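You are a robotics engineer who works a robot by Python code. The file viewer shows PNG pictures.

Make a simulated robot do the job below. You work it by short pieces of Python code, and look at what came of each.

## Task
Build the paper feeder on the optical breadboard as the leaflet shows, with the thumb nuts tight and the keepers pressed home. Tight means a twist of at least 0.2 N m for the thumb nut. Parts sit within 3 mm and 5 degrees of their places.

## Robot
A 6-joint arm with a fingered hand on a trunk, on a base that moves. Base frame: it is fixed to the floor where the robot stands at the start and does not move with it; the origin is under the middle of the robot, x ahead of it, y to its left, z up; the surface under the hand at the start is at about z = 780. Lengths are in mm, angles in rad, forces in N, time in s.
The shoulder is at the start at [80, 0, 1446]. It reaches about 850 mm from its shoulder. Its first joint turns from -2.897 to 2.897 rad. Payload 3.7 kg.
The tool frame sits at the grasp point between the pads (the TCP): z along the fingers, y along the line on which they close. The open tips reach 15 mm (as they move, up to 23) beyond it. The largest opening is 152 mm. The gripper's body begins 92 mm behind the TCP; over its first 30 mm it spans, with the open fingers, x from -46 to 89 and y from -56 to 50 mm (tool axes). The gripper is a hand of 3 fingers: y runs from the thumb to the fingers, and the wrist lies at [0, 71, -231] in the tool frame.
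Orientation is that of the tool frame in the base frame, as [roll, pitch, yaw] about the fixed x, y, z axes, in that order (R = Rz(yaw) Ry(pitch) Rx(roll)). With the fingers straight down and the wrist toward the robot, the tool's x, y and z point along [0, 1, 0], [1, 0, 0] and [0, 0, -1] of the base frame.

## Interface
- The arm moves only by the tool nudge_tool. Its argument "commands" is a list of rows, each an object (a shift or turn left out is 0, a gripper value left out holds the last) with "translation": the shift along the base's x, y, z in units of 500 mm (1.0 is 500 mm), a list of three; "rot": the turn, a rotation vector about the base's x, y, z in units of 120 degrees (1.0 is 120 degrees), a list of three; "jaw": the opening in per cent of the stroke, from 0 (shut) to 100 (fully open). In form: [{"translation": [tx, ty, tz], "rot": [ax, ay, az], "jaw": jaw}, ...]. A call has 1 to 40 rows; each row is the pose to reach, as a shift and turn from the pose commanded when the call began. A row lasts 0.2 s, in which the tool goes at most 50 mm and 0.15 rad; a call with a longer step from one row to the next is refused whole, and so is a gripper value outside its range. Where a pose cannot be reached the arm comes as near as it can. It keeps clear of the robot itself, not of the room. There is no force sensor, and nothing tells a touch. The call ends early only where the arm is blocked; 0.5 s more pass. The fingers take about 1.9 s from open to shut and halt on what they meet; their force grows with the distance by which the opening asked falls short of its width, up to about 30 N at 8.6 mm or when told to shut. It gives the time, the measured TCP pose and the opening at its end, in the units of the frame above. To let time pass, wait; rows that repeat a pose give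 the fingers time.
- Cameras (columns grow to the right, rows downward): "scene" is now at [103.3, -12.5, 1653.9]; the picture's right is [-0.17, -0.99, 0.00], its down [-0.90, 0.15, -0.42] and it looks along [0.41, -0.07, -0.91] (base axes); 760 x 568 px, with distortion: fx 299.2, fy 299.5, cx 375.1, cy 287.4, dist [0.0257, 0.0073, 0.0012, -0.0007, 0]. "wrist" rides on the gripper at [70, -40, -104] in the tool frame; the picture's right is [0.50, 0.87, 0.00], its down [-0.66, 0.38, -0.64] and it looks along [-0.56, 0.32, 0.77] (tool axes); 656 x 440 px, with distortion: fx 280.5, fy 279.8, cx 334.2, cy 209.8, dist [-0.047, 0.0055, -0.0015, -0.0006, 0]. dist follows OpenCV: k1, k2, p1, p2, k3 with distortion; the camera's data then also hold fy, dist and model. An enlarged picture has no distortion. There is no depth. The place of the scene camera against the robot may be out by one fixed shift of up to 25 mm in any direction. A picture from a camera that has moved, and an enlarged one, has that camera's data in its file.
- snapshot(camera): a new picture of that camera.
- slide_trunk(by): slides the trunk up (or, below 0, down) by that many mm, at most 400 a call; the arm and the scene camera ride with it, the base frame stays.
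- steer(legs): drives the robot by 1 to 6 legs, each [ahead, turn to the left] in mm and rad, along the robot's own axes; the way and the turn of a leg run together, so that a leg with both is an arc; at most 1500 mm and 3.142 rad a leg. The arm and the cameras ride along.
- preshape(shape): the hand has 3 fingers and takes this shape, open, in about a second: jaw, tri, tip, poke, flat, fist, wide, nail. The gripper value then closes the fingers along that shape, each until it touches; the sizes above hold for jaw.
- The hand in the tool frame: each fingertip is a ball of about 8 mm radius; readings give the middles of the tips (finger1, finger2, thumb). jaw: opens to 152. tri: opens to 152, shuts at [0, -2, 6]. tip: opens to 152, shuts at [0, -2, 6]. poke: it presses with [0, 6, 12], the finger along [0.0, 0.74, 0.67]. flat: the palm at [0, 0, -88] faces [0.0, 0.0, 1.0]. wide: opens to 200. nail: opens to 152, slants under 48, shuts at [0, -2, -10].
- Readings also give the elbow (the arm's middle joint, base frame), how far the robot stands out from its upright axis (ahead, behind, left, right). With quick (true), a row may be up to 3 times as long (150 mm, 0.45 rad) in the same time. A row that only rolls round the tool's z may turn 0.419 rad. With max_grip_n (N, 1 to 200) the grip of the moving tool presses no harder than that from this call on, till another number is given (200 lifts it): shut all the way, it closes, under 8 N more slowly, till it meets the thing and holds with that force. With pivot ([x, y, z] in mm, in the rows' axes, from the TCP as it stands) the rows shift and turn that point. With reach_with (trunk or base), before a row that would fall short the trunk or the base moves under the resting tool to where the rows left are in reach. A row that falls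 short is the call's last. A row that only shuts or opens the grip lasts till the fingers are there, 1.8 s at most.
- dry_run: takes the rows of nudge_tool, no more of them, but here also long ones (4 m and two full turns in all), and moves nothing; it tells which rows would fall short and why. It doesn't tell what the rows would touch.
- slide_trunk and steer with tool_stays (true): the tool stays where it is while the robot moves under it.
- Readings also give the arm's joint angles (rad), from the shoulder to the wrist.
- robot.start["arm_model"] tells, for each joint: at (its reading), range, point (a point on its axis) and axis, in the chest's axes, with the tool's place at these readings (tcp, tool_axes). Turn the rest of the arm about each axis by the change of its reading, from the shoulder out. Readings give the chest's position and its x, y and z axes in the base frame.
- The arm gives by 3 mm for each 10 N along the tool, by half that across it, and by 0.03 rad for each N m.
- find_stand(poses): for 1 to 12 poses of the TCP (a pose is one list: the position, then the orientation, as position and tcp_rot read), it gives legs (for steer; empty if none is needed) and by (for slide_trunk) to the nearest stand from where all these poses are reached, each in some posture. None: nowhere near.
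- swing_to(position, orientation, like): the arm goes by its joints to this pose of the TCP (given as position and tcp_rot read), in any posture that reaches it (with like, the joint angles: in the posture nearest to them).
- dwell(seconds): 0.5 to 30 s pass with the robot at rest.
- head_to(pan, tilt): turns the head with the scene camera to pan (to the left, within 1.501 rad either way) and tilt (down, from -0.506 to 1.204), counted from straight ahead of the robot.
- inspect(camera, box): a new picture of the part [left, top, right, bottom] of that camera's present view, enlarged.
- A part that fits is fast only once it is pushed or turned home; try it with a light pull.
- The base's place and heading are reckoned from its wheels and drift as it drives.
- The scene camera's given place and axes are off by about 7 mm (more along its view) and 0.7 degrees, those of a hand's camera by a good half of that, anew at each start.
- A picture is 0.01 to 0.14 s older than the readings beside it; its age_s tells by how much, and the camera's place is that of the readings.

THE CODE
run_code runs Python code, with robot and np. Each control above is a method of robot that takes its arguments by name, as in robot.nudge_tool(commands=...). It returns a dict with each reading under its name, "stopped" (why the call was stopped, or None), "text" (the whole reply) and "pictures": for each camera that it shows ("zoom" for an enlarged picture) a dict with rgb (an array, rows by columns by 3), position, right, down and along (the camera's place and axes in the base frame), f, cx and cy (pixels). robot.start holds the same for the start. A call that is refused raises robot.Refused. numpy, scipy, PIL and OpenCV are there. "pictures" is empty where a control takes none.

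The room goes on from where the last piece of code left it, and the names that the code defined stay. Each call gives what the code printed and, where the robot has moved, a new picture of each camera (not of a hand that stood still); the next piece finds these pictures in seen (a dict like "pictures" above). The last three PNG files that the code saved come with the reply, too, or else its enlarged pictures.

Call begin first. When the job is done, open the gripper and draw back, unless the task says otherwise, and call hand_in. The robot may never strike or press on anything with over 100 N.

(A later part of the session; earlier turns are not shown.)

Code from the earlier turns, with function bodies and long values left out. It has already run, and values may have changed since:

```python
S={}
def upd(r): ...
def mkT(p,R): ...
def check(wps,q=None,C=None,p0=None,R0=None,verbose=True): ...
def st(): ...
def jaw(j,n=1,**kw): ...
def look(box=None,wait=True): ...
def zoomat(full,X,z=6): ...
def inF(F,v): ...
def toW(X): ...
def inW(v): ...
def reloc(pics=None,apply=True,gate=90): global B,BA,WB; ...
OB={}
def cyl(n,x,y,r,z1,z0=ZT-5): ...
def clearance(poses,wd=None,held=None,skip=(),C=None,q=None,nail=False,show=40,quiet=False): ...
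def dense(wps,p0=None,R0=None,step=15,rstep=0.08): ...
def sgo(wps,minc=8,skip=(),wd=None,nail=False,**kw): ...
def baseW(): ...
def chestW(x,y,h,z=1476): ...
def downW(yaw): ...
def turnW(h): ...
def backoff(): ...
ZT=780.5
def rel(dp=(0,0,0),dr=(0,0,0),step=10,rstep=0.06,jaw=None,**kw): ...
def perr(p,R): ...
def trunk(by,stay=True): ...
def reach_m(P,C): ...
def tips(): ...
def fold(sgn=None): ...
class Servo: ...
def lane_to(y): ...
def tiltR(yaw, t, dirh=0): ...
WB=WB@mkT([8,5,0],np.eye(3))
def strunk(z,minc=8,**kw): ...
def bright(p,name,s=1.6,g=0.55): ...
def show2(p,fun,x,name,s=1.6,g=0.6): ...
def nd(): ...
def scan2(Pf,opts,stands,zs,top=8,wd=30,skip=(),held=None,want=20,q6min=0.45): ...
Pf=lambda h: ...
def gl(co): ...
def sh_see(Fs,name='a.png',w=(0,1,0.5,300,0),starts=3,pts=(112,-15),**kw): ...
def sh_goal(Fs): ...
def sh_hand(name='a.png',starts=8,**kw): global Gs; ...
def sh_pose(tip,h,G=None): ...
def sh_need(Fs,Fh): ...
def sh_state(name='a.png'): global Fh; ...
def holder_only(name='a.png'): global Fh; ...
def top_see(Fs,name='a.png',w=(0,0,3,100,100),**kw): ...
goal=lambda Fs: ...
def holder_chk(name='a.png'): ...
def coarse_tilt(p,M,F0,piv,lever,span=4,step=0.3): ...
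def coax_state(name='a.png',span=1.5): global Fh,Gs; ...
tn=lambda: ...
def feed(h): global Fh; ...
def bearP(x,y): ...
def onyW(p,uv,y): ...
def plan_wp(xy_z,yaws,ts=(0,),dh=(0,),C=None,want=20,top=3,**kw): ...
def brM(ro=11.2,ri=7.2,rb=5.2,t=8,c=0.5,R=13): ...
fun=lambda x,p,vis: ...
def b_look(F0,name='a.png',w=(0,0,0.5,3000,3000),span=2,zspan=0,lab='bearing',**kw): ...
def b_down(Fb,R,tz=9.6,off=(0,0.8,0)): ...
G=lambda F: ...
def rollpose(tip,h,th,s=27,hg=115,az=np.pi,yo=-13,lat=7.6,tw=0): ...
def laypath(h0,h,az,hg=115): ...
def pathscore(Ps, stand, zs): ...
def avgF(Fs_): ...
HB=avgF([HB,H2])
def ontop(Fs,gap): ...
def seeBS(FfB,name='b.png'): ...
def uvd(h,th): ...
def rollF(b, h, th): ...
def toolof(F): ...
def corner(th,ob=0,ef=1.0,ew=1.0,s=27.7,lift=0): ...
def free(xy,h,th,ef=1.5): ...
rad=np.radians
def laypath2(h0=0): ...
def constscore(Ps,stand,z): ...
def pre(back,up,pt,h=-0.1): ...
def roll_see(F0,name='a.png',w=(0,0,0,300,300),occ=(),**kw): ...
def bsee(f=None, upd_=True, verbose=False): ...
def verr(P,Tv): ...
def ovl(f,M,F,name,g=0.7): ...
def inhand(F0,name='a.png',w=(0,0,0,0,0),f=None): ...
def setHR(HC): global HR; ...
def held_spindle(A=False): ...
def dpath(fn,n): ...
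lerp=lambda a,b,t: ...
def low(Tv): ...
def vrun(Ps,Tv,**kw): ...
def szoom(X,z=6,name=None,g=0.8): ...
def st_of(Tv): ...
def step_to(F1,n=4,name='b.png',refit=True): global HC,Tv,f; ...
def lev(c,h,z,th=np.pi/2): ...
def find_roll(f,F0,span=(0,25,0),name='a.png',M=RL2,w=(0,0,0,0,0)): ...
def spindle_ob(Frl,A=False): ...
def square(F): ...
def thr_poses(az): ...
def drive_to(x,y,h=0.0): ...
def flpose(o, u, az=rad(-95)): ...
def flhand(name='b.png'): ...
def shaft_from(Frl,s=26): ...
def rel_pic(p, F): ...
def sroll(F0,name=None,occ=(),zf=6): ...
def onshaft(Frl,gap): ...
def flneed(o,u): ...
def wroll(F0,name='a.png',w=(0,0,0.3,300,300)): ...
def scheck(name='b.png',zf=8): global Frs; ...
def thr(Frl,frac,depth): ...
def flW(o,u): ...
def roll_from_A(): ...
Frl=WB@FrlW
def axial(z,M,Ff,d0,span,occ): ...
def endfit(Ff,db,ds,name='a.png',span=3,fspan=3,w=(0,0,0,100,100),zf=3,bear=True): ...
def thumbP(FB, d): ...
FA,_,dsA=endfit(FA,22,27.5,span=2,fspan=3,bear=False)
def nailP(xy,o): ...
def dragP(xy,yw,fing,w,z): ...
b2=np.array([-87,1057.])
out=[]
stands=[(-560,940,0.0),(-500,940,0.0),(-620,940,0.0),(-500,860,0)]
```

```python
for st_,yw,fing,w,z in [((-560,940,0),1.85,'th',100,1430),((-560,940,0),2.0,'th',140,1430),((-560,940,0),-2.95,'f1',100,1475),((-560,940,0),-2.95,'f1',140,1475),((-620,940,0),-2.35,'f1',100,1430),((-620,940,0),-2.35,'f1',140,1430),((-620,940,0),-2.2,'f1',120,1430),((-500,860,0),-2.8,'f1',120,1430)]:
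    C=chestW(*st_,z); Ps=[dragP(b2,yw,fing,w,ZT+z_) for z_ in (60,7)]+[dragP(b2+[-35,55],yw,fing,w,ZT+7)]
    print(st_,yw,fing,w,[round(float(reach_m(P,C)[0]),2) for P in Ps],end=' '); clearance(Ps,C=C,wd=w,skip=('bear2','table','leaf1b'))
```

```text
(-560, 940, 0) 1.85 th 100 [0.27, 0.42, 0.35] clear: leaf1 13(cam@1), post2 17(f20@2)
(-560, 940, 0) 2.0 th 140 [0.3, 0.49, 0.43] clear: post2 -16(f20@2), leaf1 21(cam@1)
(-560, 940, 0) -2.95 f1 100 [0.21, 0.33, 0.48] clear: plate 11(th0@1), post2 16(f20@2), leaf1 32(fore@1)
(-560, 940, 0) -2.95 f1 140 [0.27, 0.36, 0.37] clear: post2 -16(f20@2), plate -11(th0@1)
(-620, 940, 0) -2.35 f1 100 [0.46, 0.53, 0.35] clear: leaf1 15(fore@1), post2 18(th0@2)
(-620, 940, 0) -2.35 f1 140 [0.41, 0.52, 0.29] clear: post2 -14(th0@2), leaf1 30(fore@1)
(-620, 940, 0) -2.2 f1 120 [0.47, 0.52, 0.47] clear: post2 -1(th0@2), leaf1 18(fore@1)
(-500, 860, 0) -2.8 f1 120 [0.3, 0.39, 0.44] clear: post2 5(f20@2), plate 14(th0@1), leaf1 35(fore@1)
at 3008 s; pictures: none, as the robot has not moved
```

```python
backoff(); lane_to(935); turnW(0); reloc(); print(baseW())
```

```text
reloc: 211 of 816, turn 0.0031, shift [ 13.02 -22.2 ] at [-105.  474.] spread [138. 424.]
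[-615.53  923.62    0.07]
at 3022 s; pictures: scene, wrist
```

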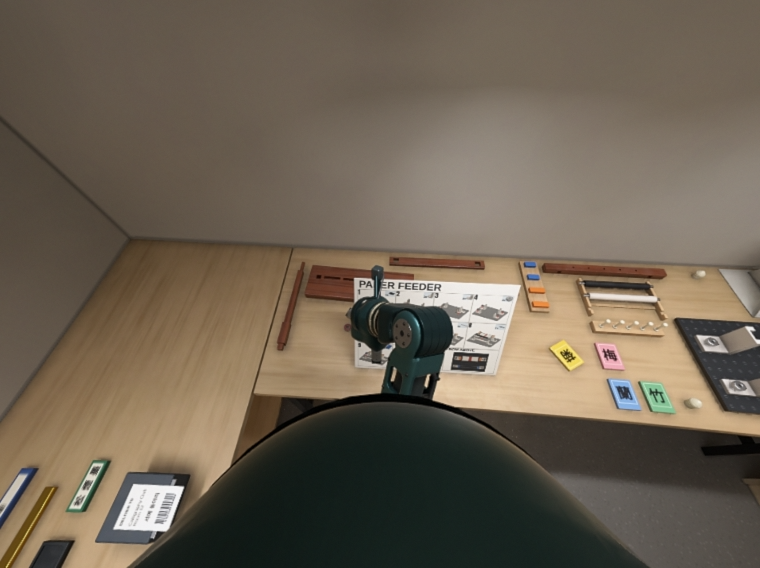

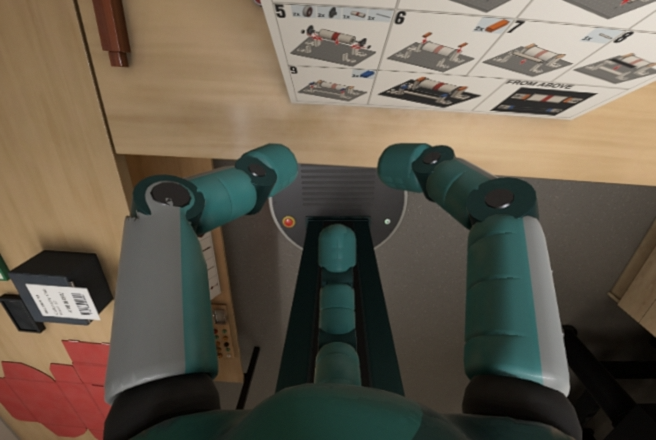

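```python
f=look()
bright(look([275,0,385,74],wait=False),'a.png',g=1.0); bright(look([370,0,560,127],wait=False),'b.png',g=1.0); bright(look([365,55,485,135],wait=False),'c.png',g=1.0)
```

```text
at 3022 s; pictures: scene, wrist, a.png, b.png, c.png
```

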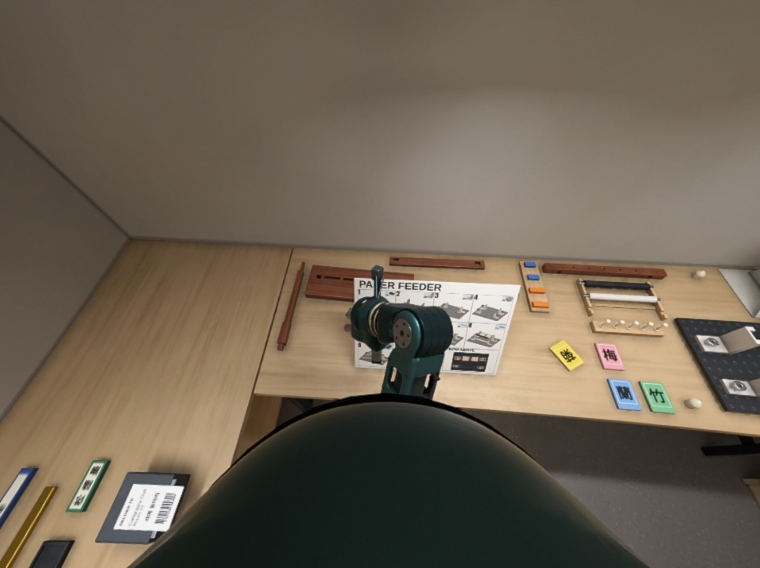

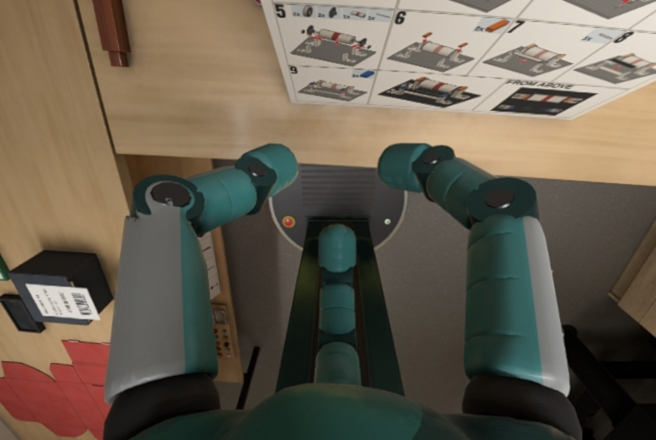

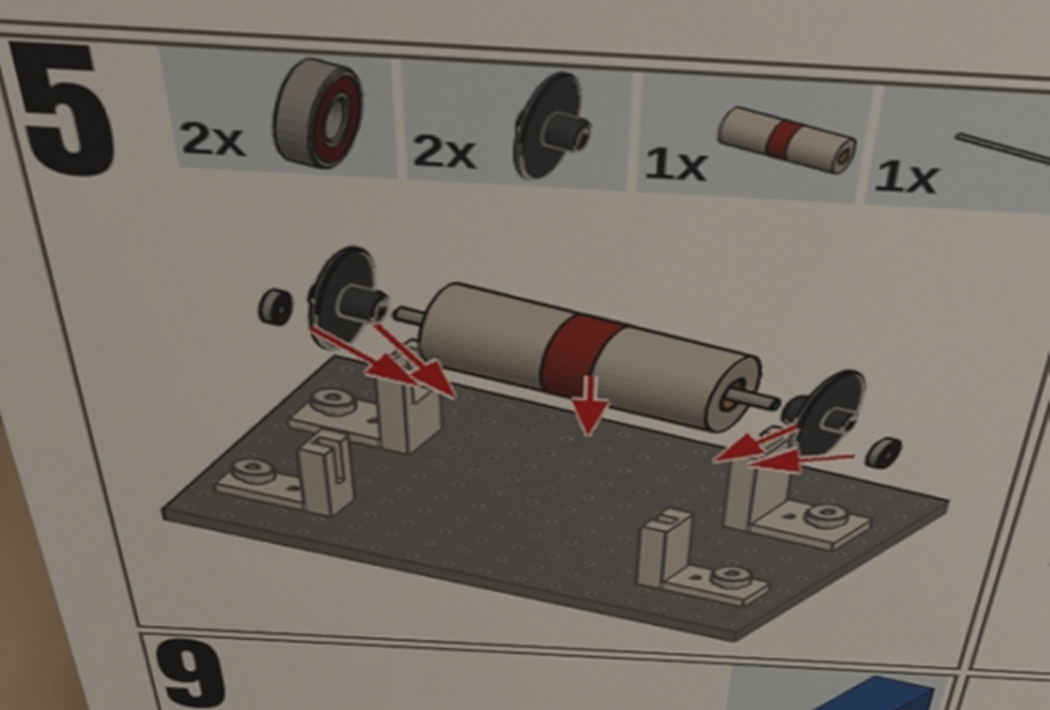

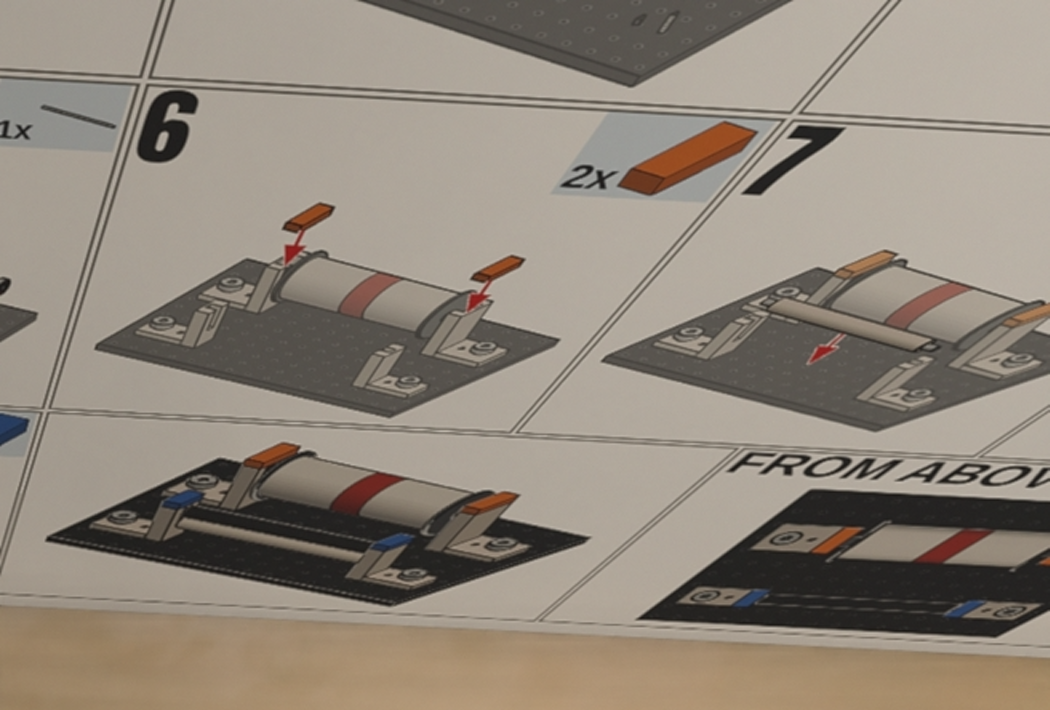

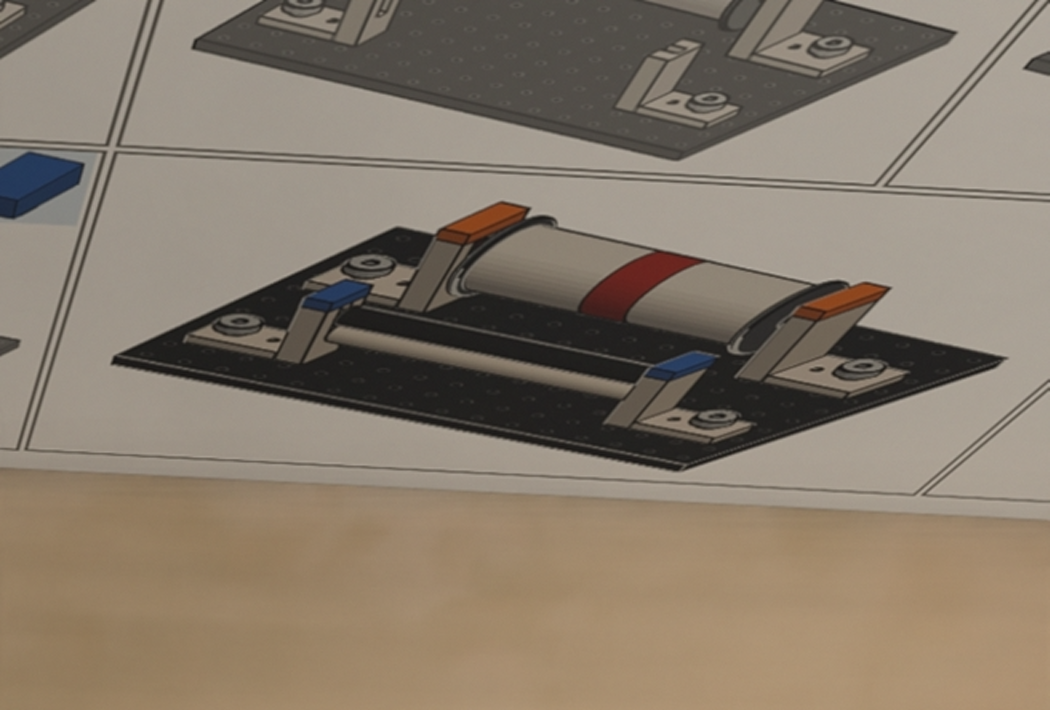

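```python
R=downW(-2.35)
wps=[(inW([-200,1080,1090]),tiltR(-2.1,0.2)),(inW([-150,1150,1000]),tiltR(-2.3,0.05)),(inW([-120,1140,920]),R)]
check(wps); jaw(69); sgo(wps,step=25,minc=20)
f=look(); bright(f,'a.png')
def boxov(f,names,name):
    P=[]
    for n in names:
        o=OB[n]
        for ax in range(3):
            for s1 in (-1,1):
                for s2 in (-1,1):
                    a=np.zeros(3); a[(ax+1)%3]=s1; a[(ax+2)%3]=s2
                    for t in np.linspace(-1,1,int(o[2][ax]/4)+2): b=a.copy(); b[ax]=t; P.append(inF(WB@o[1],b*o[2]))
    P=np.array(P); v=(P-f['position'])@f['along']>30
    show2(f,lambda x,p,vis: (P,np.tile([1.,0,0],(len(P),1)),v),np.zeros(5),name,g=0.7)
boxov(f,['leaf1','leaf1b','post2','plate'],'b.png')
```

```text
wp [ 497.  620. 1090.] q [-0.27  0.09  2.3   0.38 -1.65  2.55] marg 0.11 elbow [ 209.  531. 1140.] wrist [ 409.  571. 1309.]
wp [ 557.  682. 1000.] q [-0.41  0.24  1.75  0.22 -1.29  2.78] marg 0.22 elbow [ 252.  555. 1153.] wrist [ 491.  638. 1228.]
wp [585. 668. 920.] q [-0.35  0.3   1.36  0.28 -1.02  2.69] marg 0.24 elbow [ 274.  554. 1162.] wrist [ 529.  625. 1151.]
margin 0.11 jump 0.08
clear:
at 3028 s; pictures: scene, wrist, a.png, b.png
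```

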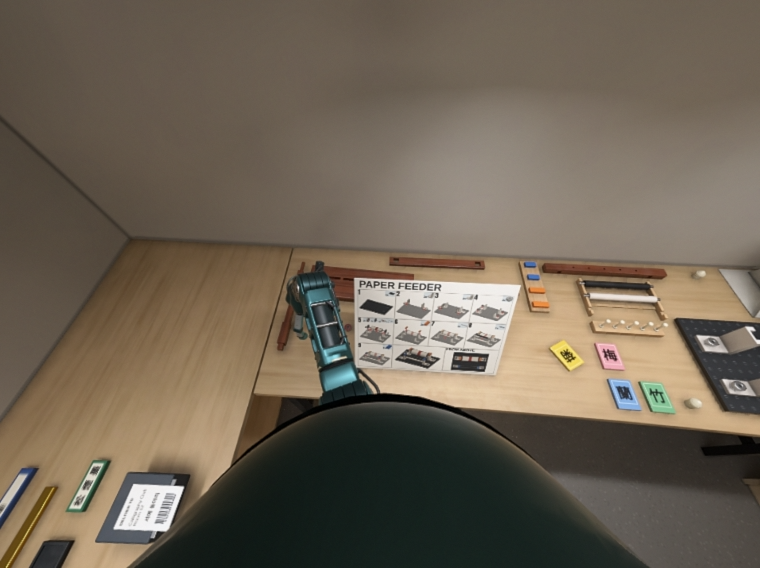

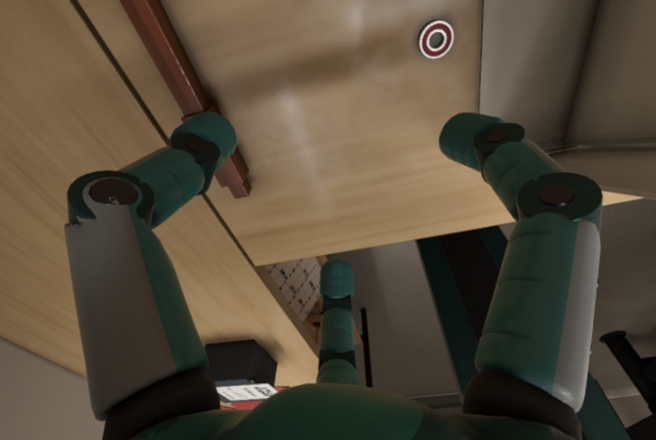

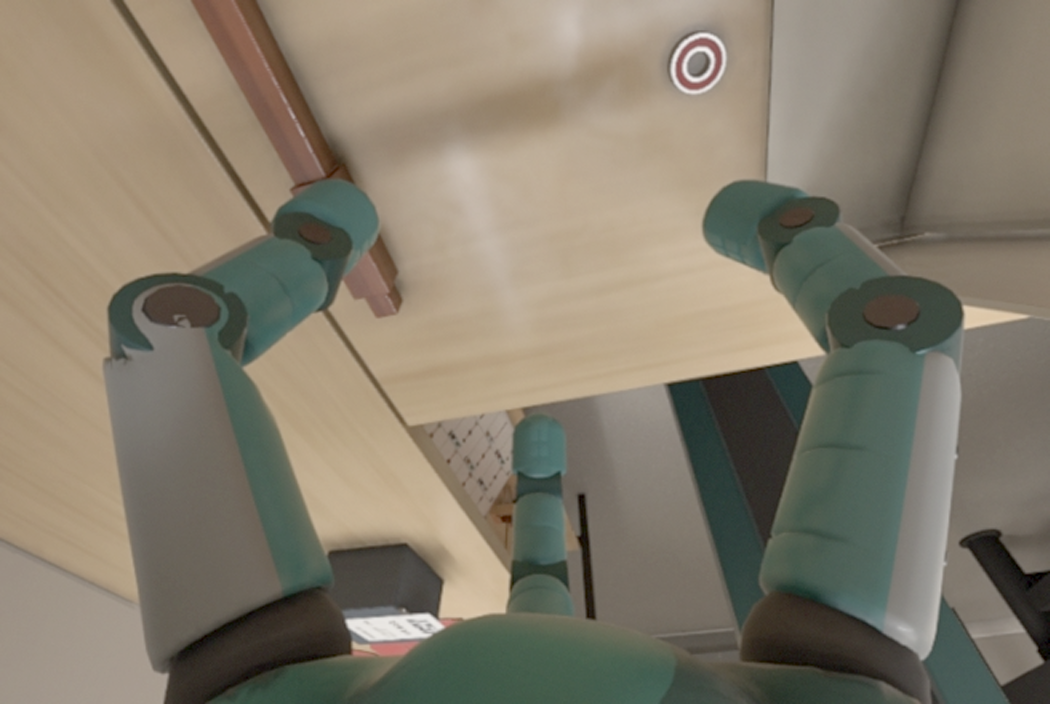

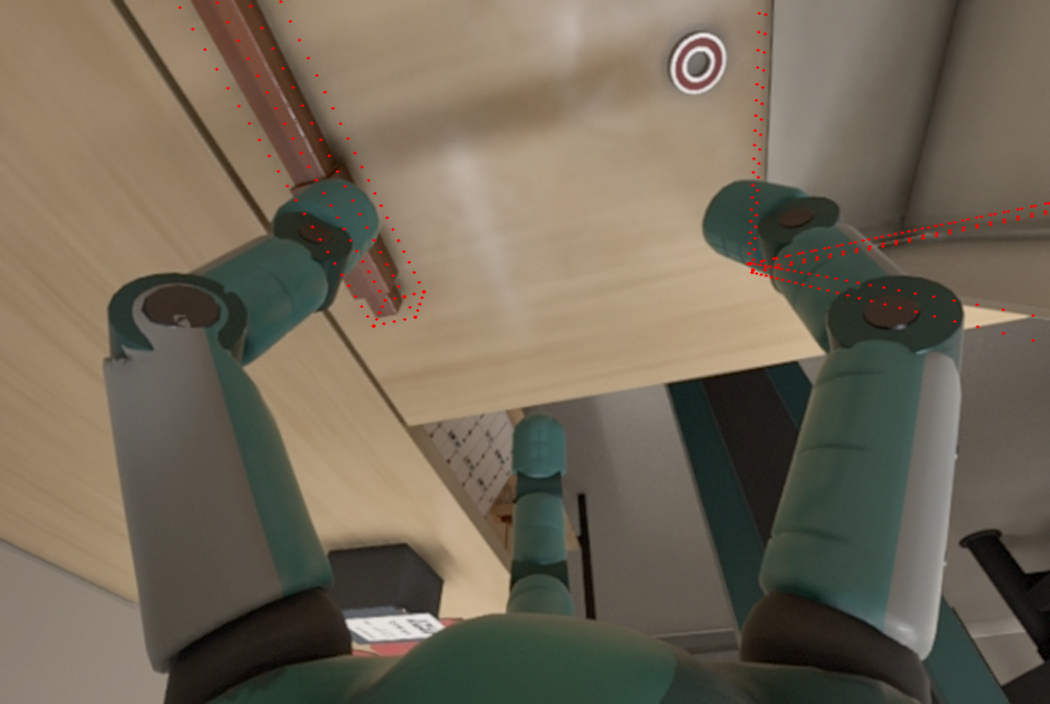

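```python
Fb=mkT(inW([-87,1057,ZT+4]),WB[:3,:3]); Fb=b_look(Fb,span=9,w=(0,0,0.5,3000,3000)); b2=toW(Fb[:3,3])[:2]
tips(); t1=np.array(S['r']['fingertips'][0])
def tipP(xy,z,R_): return (inW([xy[0],xy[1],z])-R_@[t1[0],t1[1],15],R_)
for yw in (-2.35,-2.45,-2.55):
    R_=downW(yw); Ps=[tipP(b2,ZT+z,R_) for z in (60,5.5)]+[tipP(b2+[-45,58],ZT+5.5,R_)]
    for z in (1476,1430,1385):
        C=S['C'].copy(); C[2,3]=z; print(yw,z,[round(float(reach_m(P,C)[0]),2) for P in Ps],end=' '); clearance(Ps,C=C,skip=('bear2','table'))
```

```text
bearing W [ -90.86 1056.01  783.45] axis [0.0, -0.0, 1.0] fit 132/157
103.6 [[52.4, 29.9, 7.0], [-53.1, 30.2, 6.7], [0.5, -61.6, 6.0]]
-2.35 1476 [0.5, 0.21, 0.39] clear: post2 12(th0@2), leaf1 18(fore@1), leaf1b 25(f10@1)
-2.35 1430 [0.42, 0.52, 0.27] clear: post2 12(th0@2), leaf1 18(fore@1), leaf1b 25(f10@1)
-2.35 1385 [0.35, 0.43, 0.2] clear: post2 12(th0@2), leaf1 18(fore@1), leaf1b 25(f10@1)
-2.45 1476 [0.36, 0.16, 0.2] clear: post2 16(th0@2), leaf1 21(fore@1), leaf1b 25(f10@1)
-2.45 1430 [0.28, 0.38, 0.1] clear: post2 16(th0@2), leaf1 21(fore@1), leaf1b 25(f10@1)
-2.45 1385 [0.23, 0.3, 0.06] clear: post2 16(th0@2), leaf1 21(fore@1), leaf1b 25(f10@1)
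-2.55 1476 [0.2, 0.08, -0.04] clear: post2 20(th0@2), leaf1 24(fore@1), leaf1b 25(f10@1)
-2.55 1430 [0.15, 0.22, -0.07] clear: post2 20(th0@2), leaf1 24(fore@1), leaf1b 25(f10@1)
-2.55 1385 [0.11, 0.16, -0.08] clear: post2 20(th0@2), leaf1 24(fore@1), leaf1b 25(f10@1)
at 3029 s; pictures: scene, wrist, a.png
```

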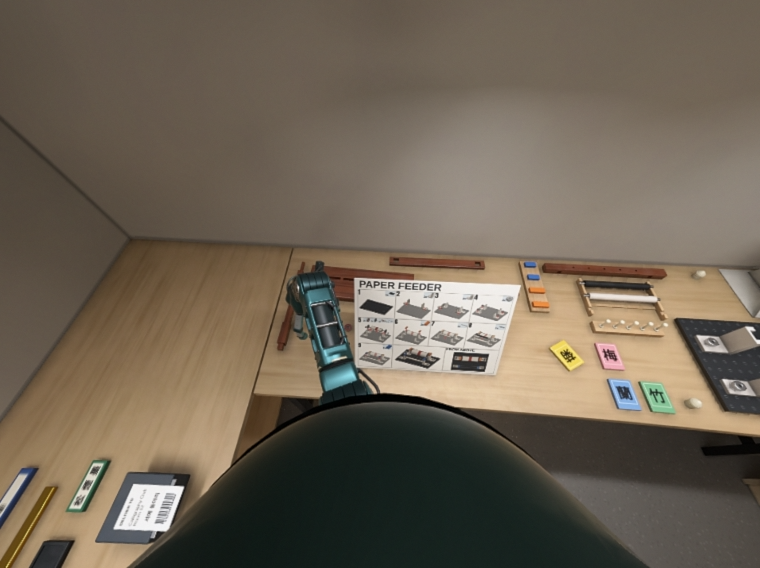

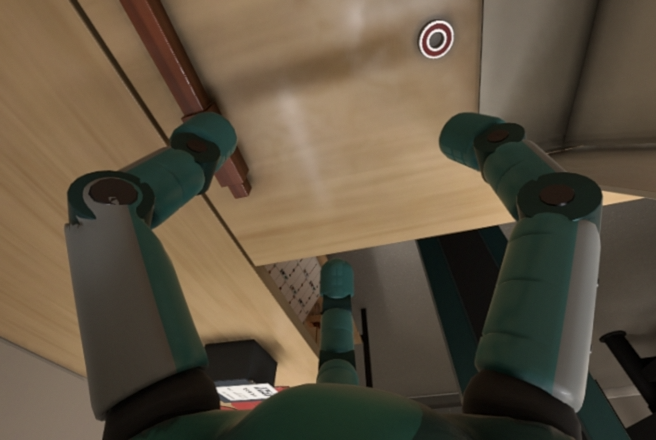

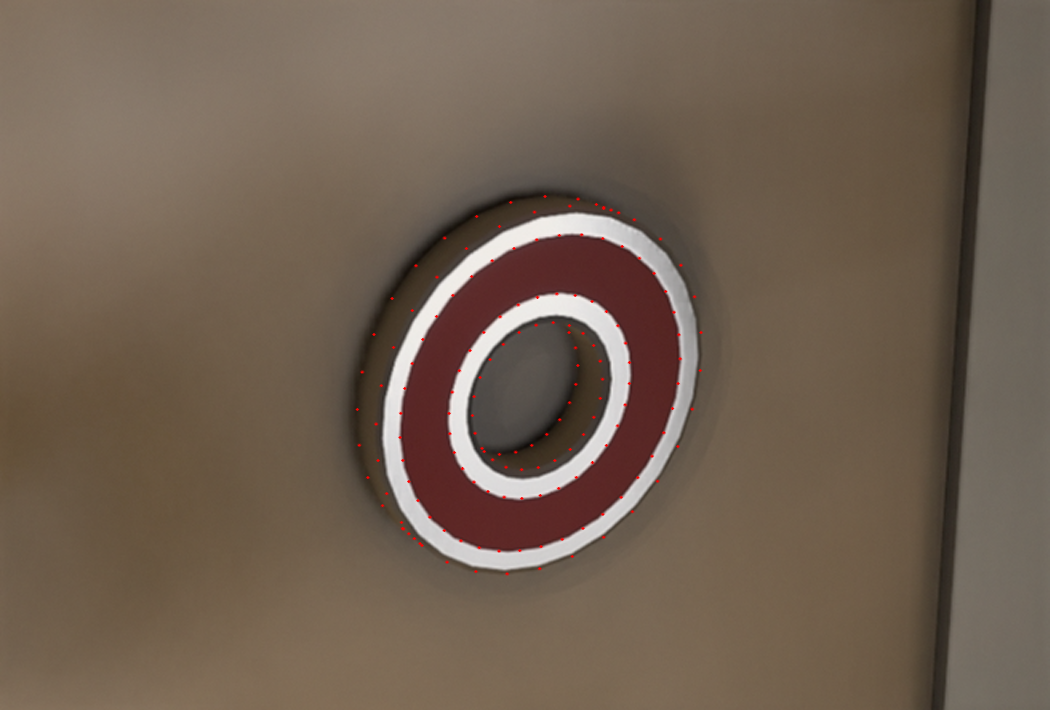

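```python
R=downW(-2.42); strunk(1448)
sgo([tipP(b2,ZT+60,R),tipP(b2,ZT+30,R)],step=12,skip=('bear2',))
Fb=b_look(Fb,span=2,w=(0,0,0.5,3000,3000),name='b.png'); b2=toW(Fb[:3,3])[:2]; zt=Fb[2,3]+4
sv=Servo(); sv.see(*perr(*tipP(b2,zt,R))); sv.move([0,0,4],step=3); look(); sv.see(*perr(*tipP(b2,zt,R))); sv.move([0,0,-3.0],step=1)
f=look(); print(perr(*tipP(b2,zt,R))); tips(); bright(zoomat(f,Fb[:3,3],4),'a.png')
```

```text
clear: leaf1 27(wrist@6), table 30(f10@6), leaf1b 39(f10@6)
bearing W [ -91.29 1056.75  783.25] axis [0.0, 0.0, 1.0] fit 133/156
(array([-2.74, -0.77, -0.3 ]), array([ 0.01,  0.01, -0.  ]))
105.5 [[53.2, 30.4, 6.2], [-53.1, 30.2, 6.7], [0.5, -61.6, 6.0]]
at 3038 s; pictures: scene, wrist, b.png, a.png
```

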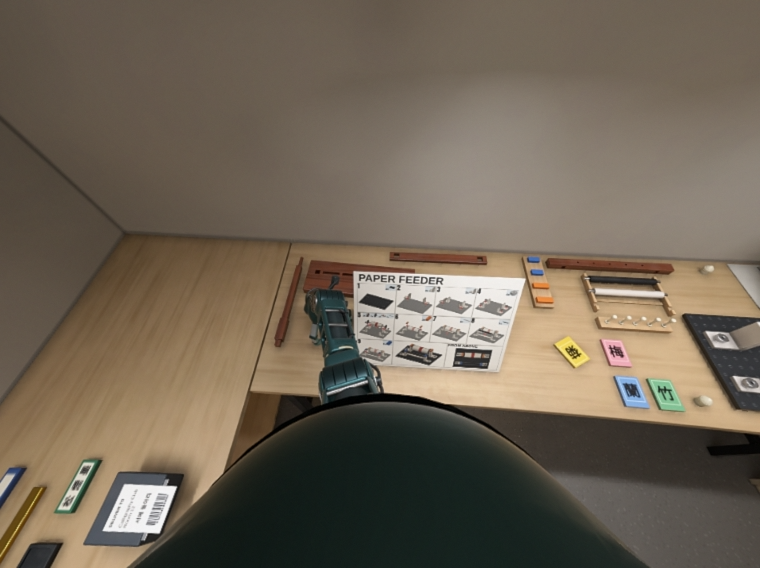

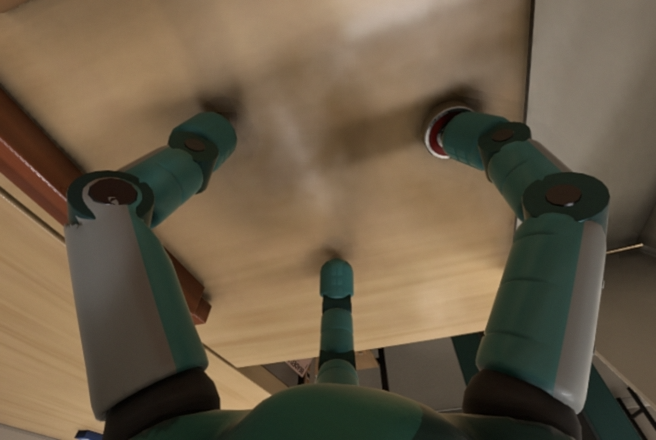

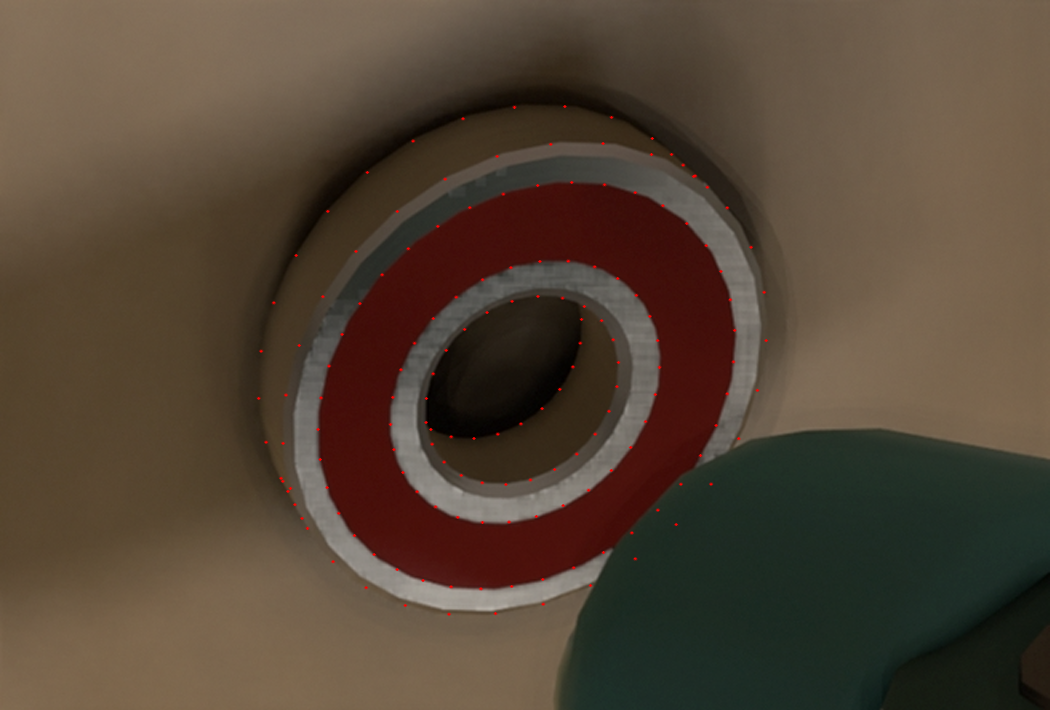

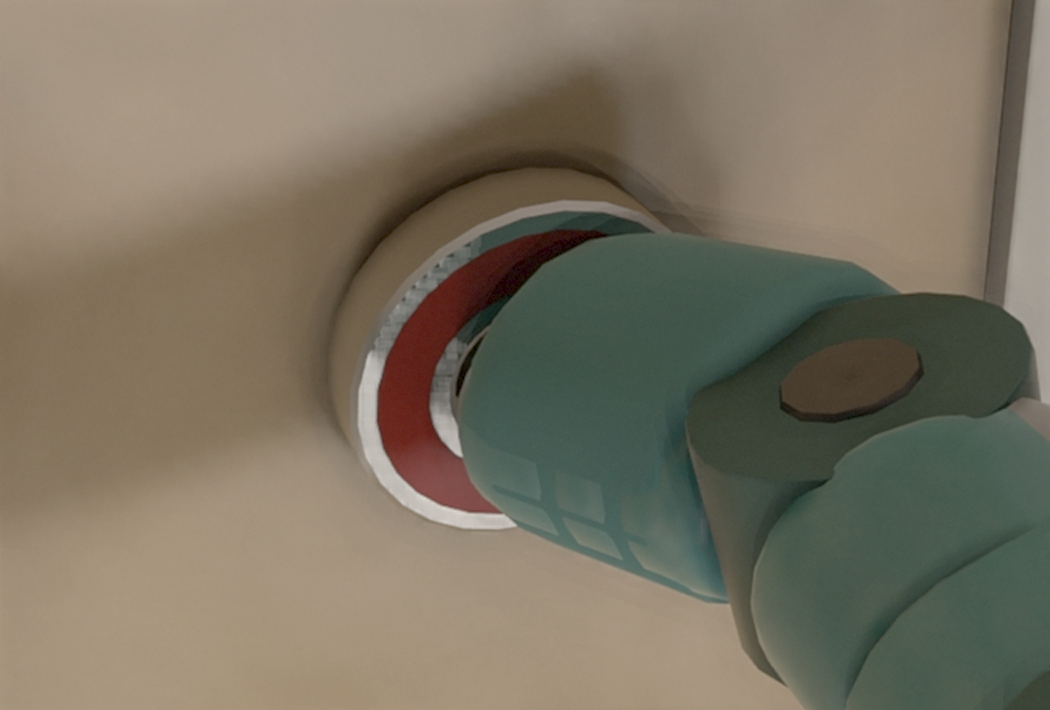

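```python
dd=WB[:3,:3]@np.array([-45,58,0.]); dd/=np.linalg.norm(dd)
rel(dd*25+[0,0,0.5],step=3); f=look(); tips(); bright(zoomat(f,inF(S['Tt'],[t1[0],t1[1],18]),3),'a.png'); print(toW(inF(S['Tt'],[t1[0],t1[1],15])))
```

```text
106.4 [[52.4, 30.8, 7.1], [-53.1, 30.2, 6.7], [0.5, -61.6, 6.0]]
[-104.11 1075.8   786.05]
at 3041 s; pictures: scene, wrist, a.png
```

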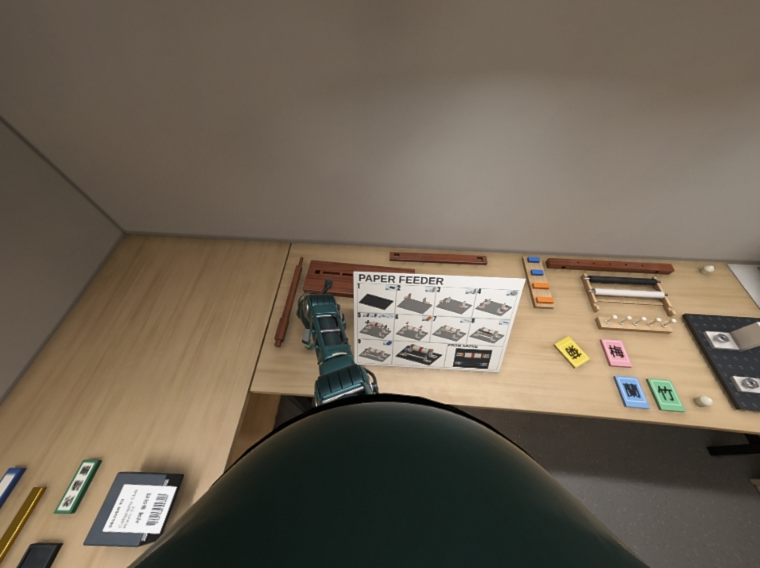

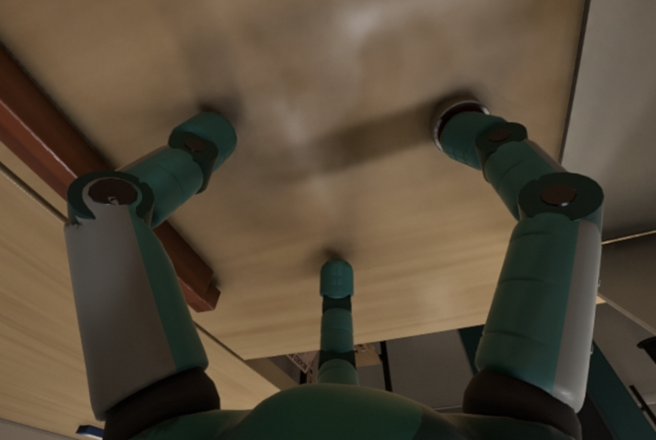

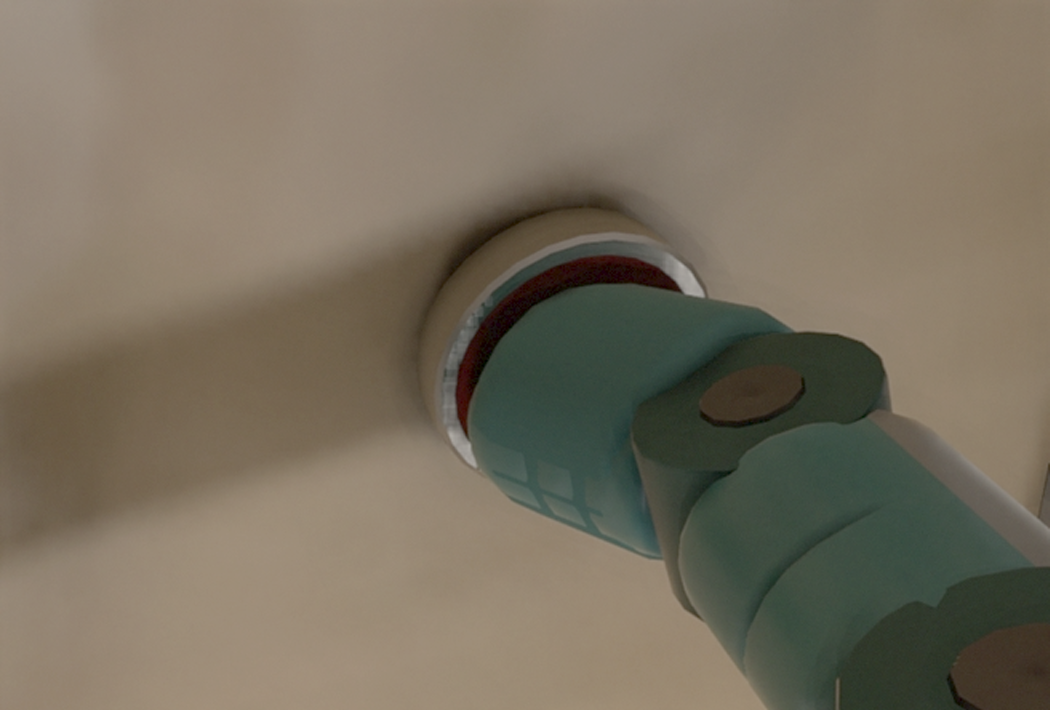

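```python
d2=WB[:3,:3]@np.array([-34,39,0.])
clearance(dense([(S['p']+d2,S['R'])]),skip=('bear2','table'))
rel(d2,step=3); rel([0,0,45],step=8)
X=inF(mkT(S['p'],S['R']),[t1[0],t1[1],15]); Fb=mkT([X[0],X[1],zt-4],WB[:3,:3]); Fb=b_look(Fb,span=8); b2=toW(Fb[:3,3])[:2]
cyl('bear2',b2[0],b2[1],13,ZT+8.5)
for yw in (-2.0,-2.15,-2.3,-2.45):
  for z in (1476,1430):
    Ps=nailP(b2,(yw,0)); C=S['C'].copy(); C[2,3]=z; print(yw,z,[round(float(reach_m(P,C)[0]),2) for P in Ps],end=' '); clearance(Ps,C=C,wd=38,nail=True,skip=('bear2','table'))
```

```text
clear: post2 13(th0@3)
bearing W [-138.35 1109.88  783.75] axis [0.0, 0.0, 1.0] fit 140/157
-2.0 1476 [0.42, 0.48, 0.01] clear: leaf1 10(fore@2), leaf1b 36(f11@2)
-2.0 1430 [0.41, 0.43, 0.49] clear: leaf1 10(fore@2), leaf1b 36(f11@2)
-2.15 1476 [0.4, 0.45, 0.16] clear: leaf1 19(wrist@2), leaf1b 32(f11@2)
-2.15 1430 [0.39, 0.4, 0.46] clear: leaf1 19(wrist@2), leaf1b 32(f11@2)
-2.3 1476 [0.38, 0.43, 0.24] clear: leaf1 17(f12@0), leaf1b 29(f11@2)
-2.3 1430 [0.37, 0.38, 0.44] clear: leaf1 17(f12@0), leaf1b 29(f11@2)
-2.45 1476 [0.27, 0.36, 0.29] clear: leaf1 11(f12@0), leaf1b 27(f11@2)
-2.45 1430 [0.22, 0.27, 0.37] clear: leaf1 11(f12@0), leaf1b 27(f11@2)
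at 3047 s; pictures: scene, wrist, a.png
```

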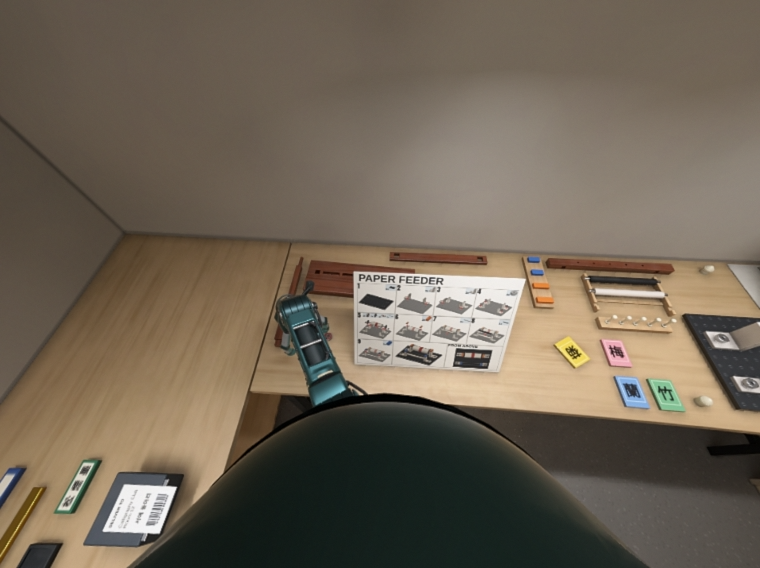

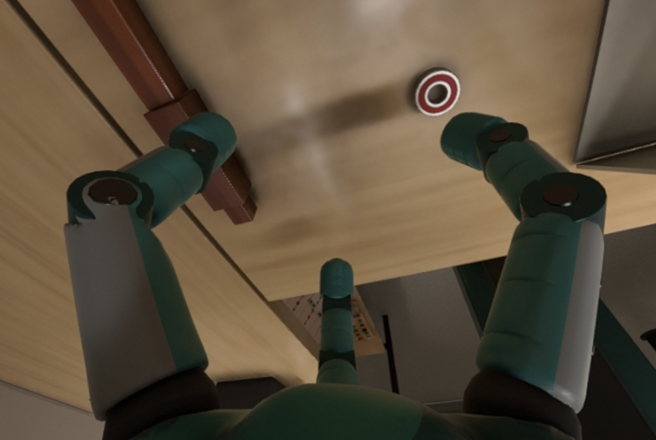

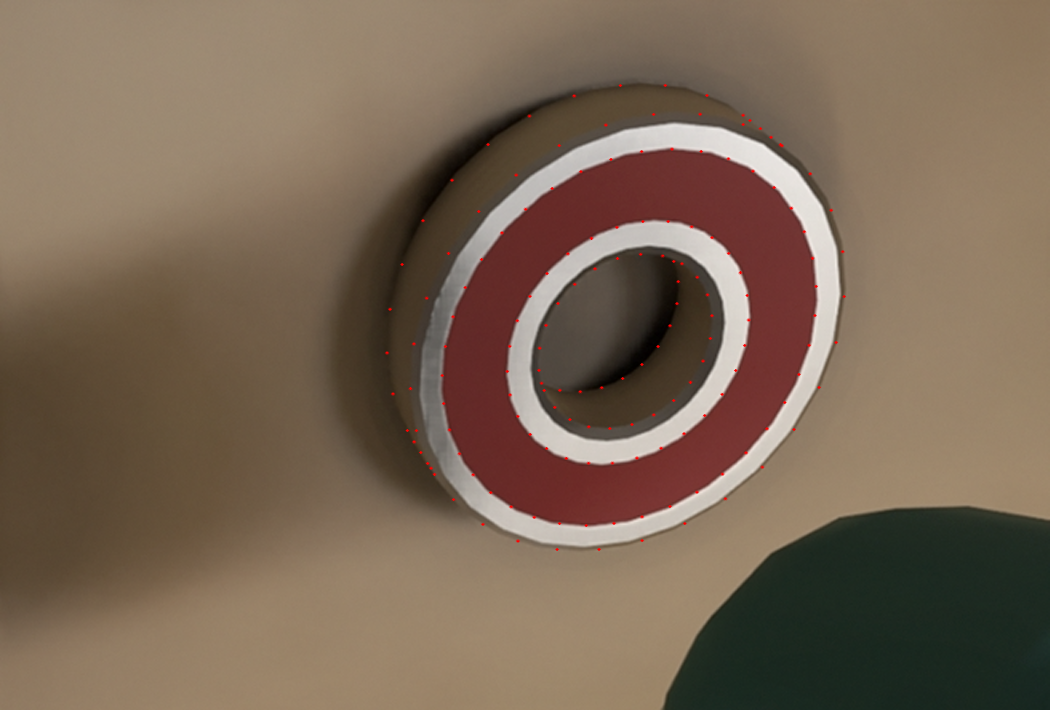

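```python
R=downW(-2.22)
sgo([(inW([-150,1165,890]),R)],step=20); strunk(1435)
r=upd(robot.preshape(shape='nail')); jaw(25); tips()
sgo([(inW([b2[0],b2[1],825]),R)],step=15,nail=True)
Fb=b_look(Fb,span=3)
Fb,e=b_down(Fb,R,tz=-7.3,off=(0,-0.5,0))
```

```text
clear: 
37.8 [[23.6, 13.8, -9.3], [-23.0, 12.6, -9.7], [-0.3, -27.9, -10.3]]
clear: leaf1 31(wrist@5)
bearing W [-138.23 1110.35  783.75] axis [0.0, 0.0, 1.0] fit 134/156
bearing W [-138.35 1110.54  783.38] axis [0.0, 0.0, 1.0] fit 135/155
bearing W [-138.4  1110.32  784.06] axis [-0.0, 0.0, 1.0] fit 125/154
bearing W [-138.39 1110.24  783.46] axis [-0.0, 0.0, 1.0] fit 126/154
bearing W [-138.44 1110.7   782.92] axis [-0.0, 0.0, 1.0] fit 126/154
left [-0.17  0.32 -1.22] [-2.4  1.9  2.4]
37.8 [[23.8, 14.1, -9.8], [-23.0, 12.6, -9.7], [-0.3, -27.9, -10.3]]
at 3062 s; pictures: scene, wrist, a.png
```

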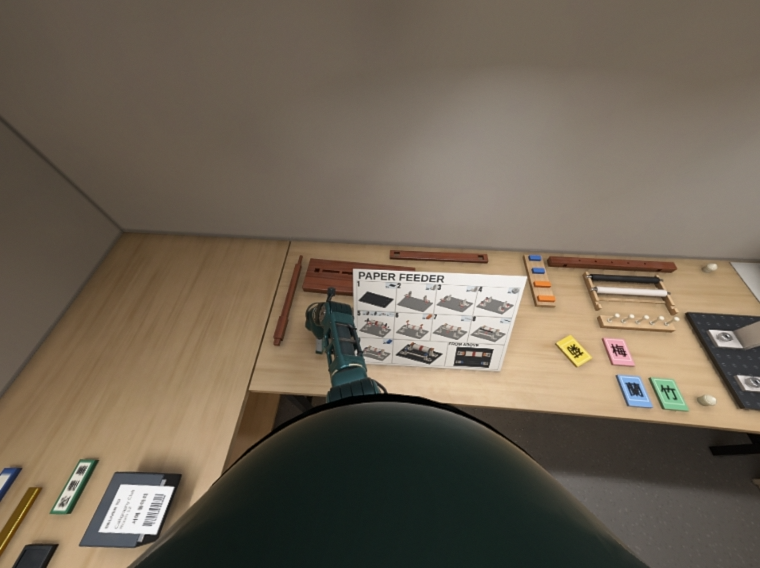

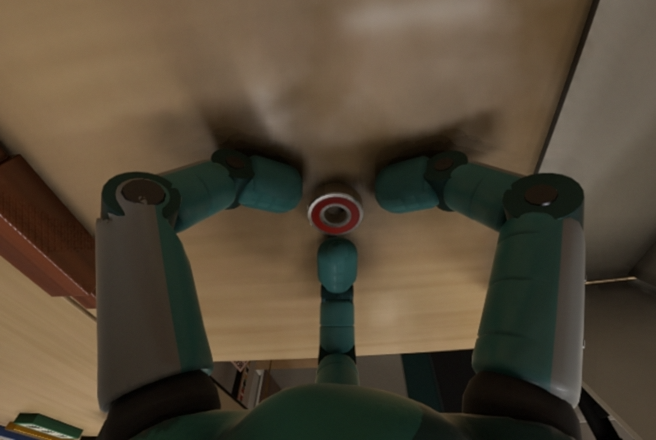

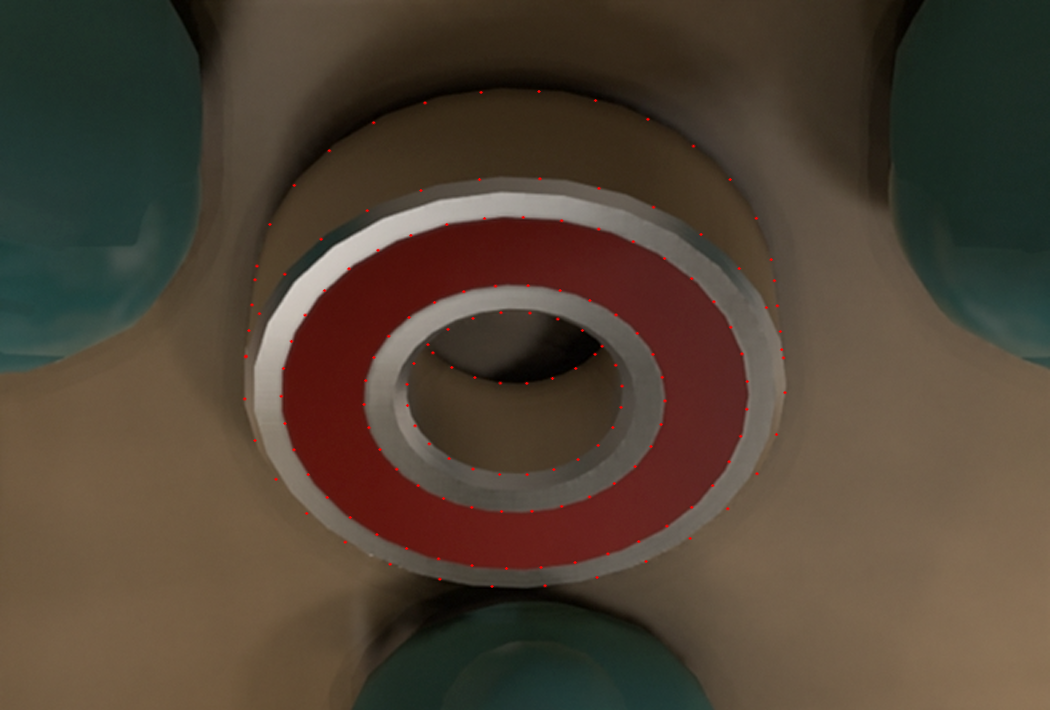

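```python
jaw(0,max_grip_n=5); tips()
rel([0,0,24],step=8); OB.pop('bear2',None); S['held']=np.array([[0,0,-7,14.]])
def bhand(name='b.png',zspan=1.5):
    F=b_look(mkT(S['p'],S['R'])@HB,name,w=(0,0,0,0,0),zspan=zspan); H=np.linalg.inv(S['Tt'])@F; print('t',S['r']['time_s'],'in hand',H[:3,3],(H[:3,2]*1000).round(),'width',S['w']); return H
HB=bhand(zspan=3)
sgo([(inW([-160,1150,850]),R),(inW([-170,1160,980]),tiltR(-2.25,0.05))],step=20,nail=True)
H2=bhand('a.png')
```

```text
25.0 [[16.4, 9.7, -10.7], [-15.7, 10.0, -11.0], [-0.4, -20.4, -11.0]]
bearing W [-138.6  1110.53  807.67] axis [-0.032, 0.021, 0.999] fit 102/155
t 3064.3 in hand [ 0.13 -0.89 -7.  ] [ -39.   -0. -999.] width 24.4
clear: table 22(held@0), leaf1 36(wrist@0)
bearing W [-168.86 1161.46  985.68] axis [-0.022, 0.016, 1.0] fit 107/156
t 3067.5 in hand [ 0.02 -0.98 -7.13] [    4.   -24. -1000.] width 24.3
at 3067 s; pictures: scene, wrist, b.png, a.png
```

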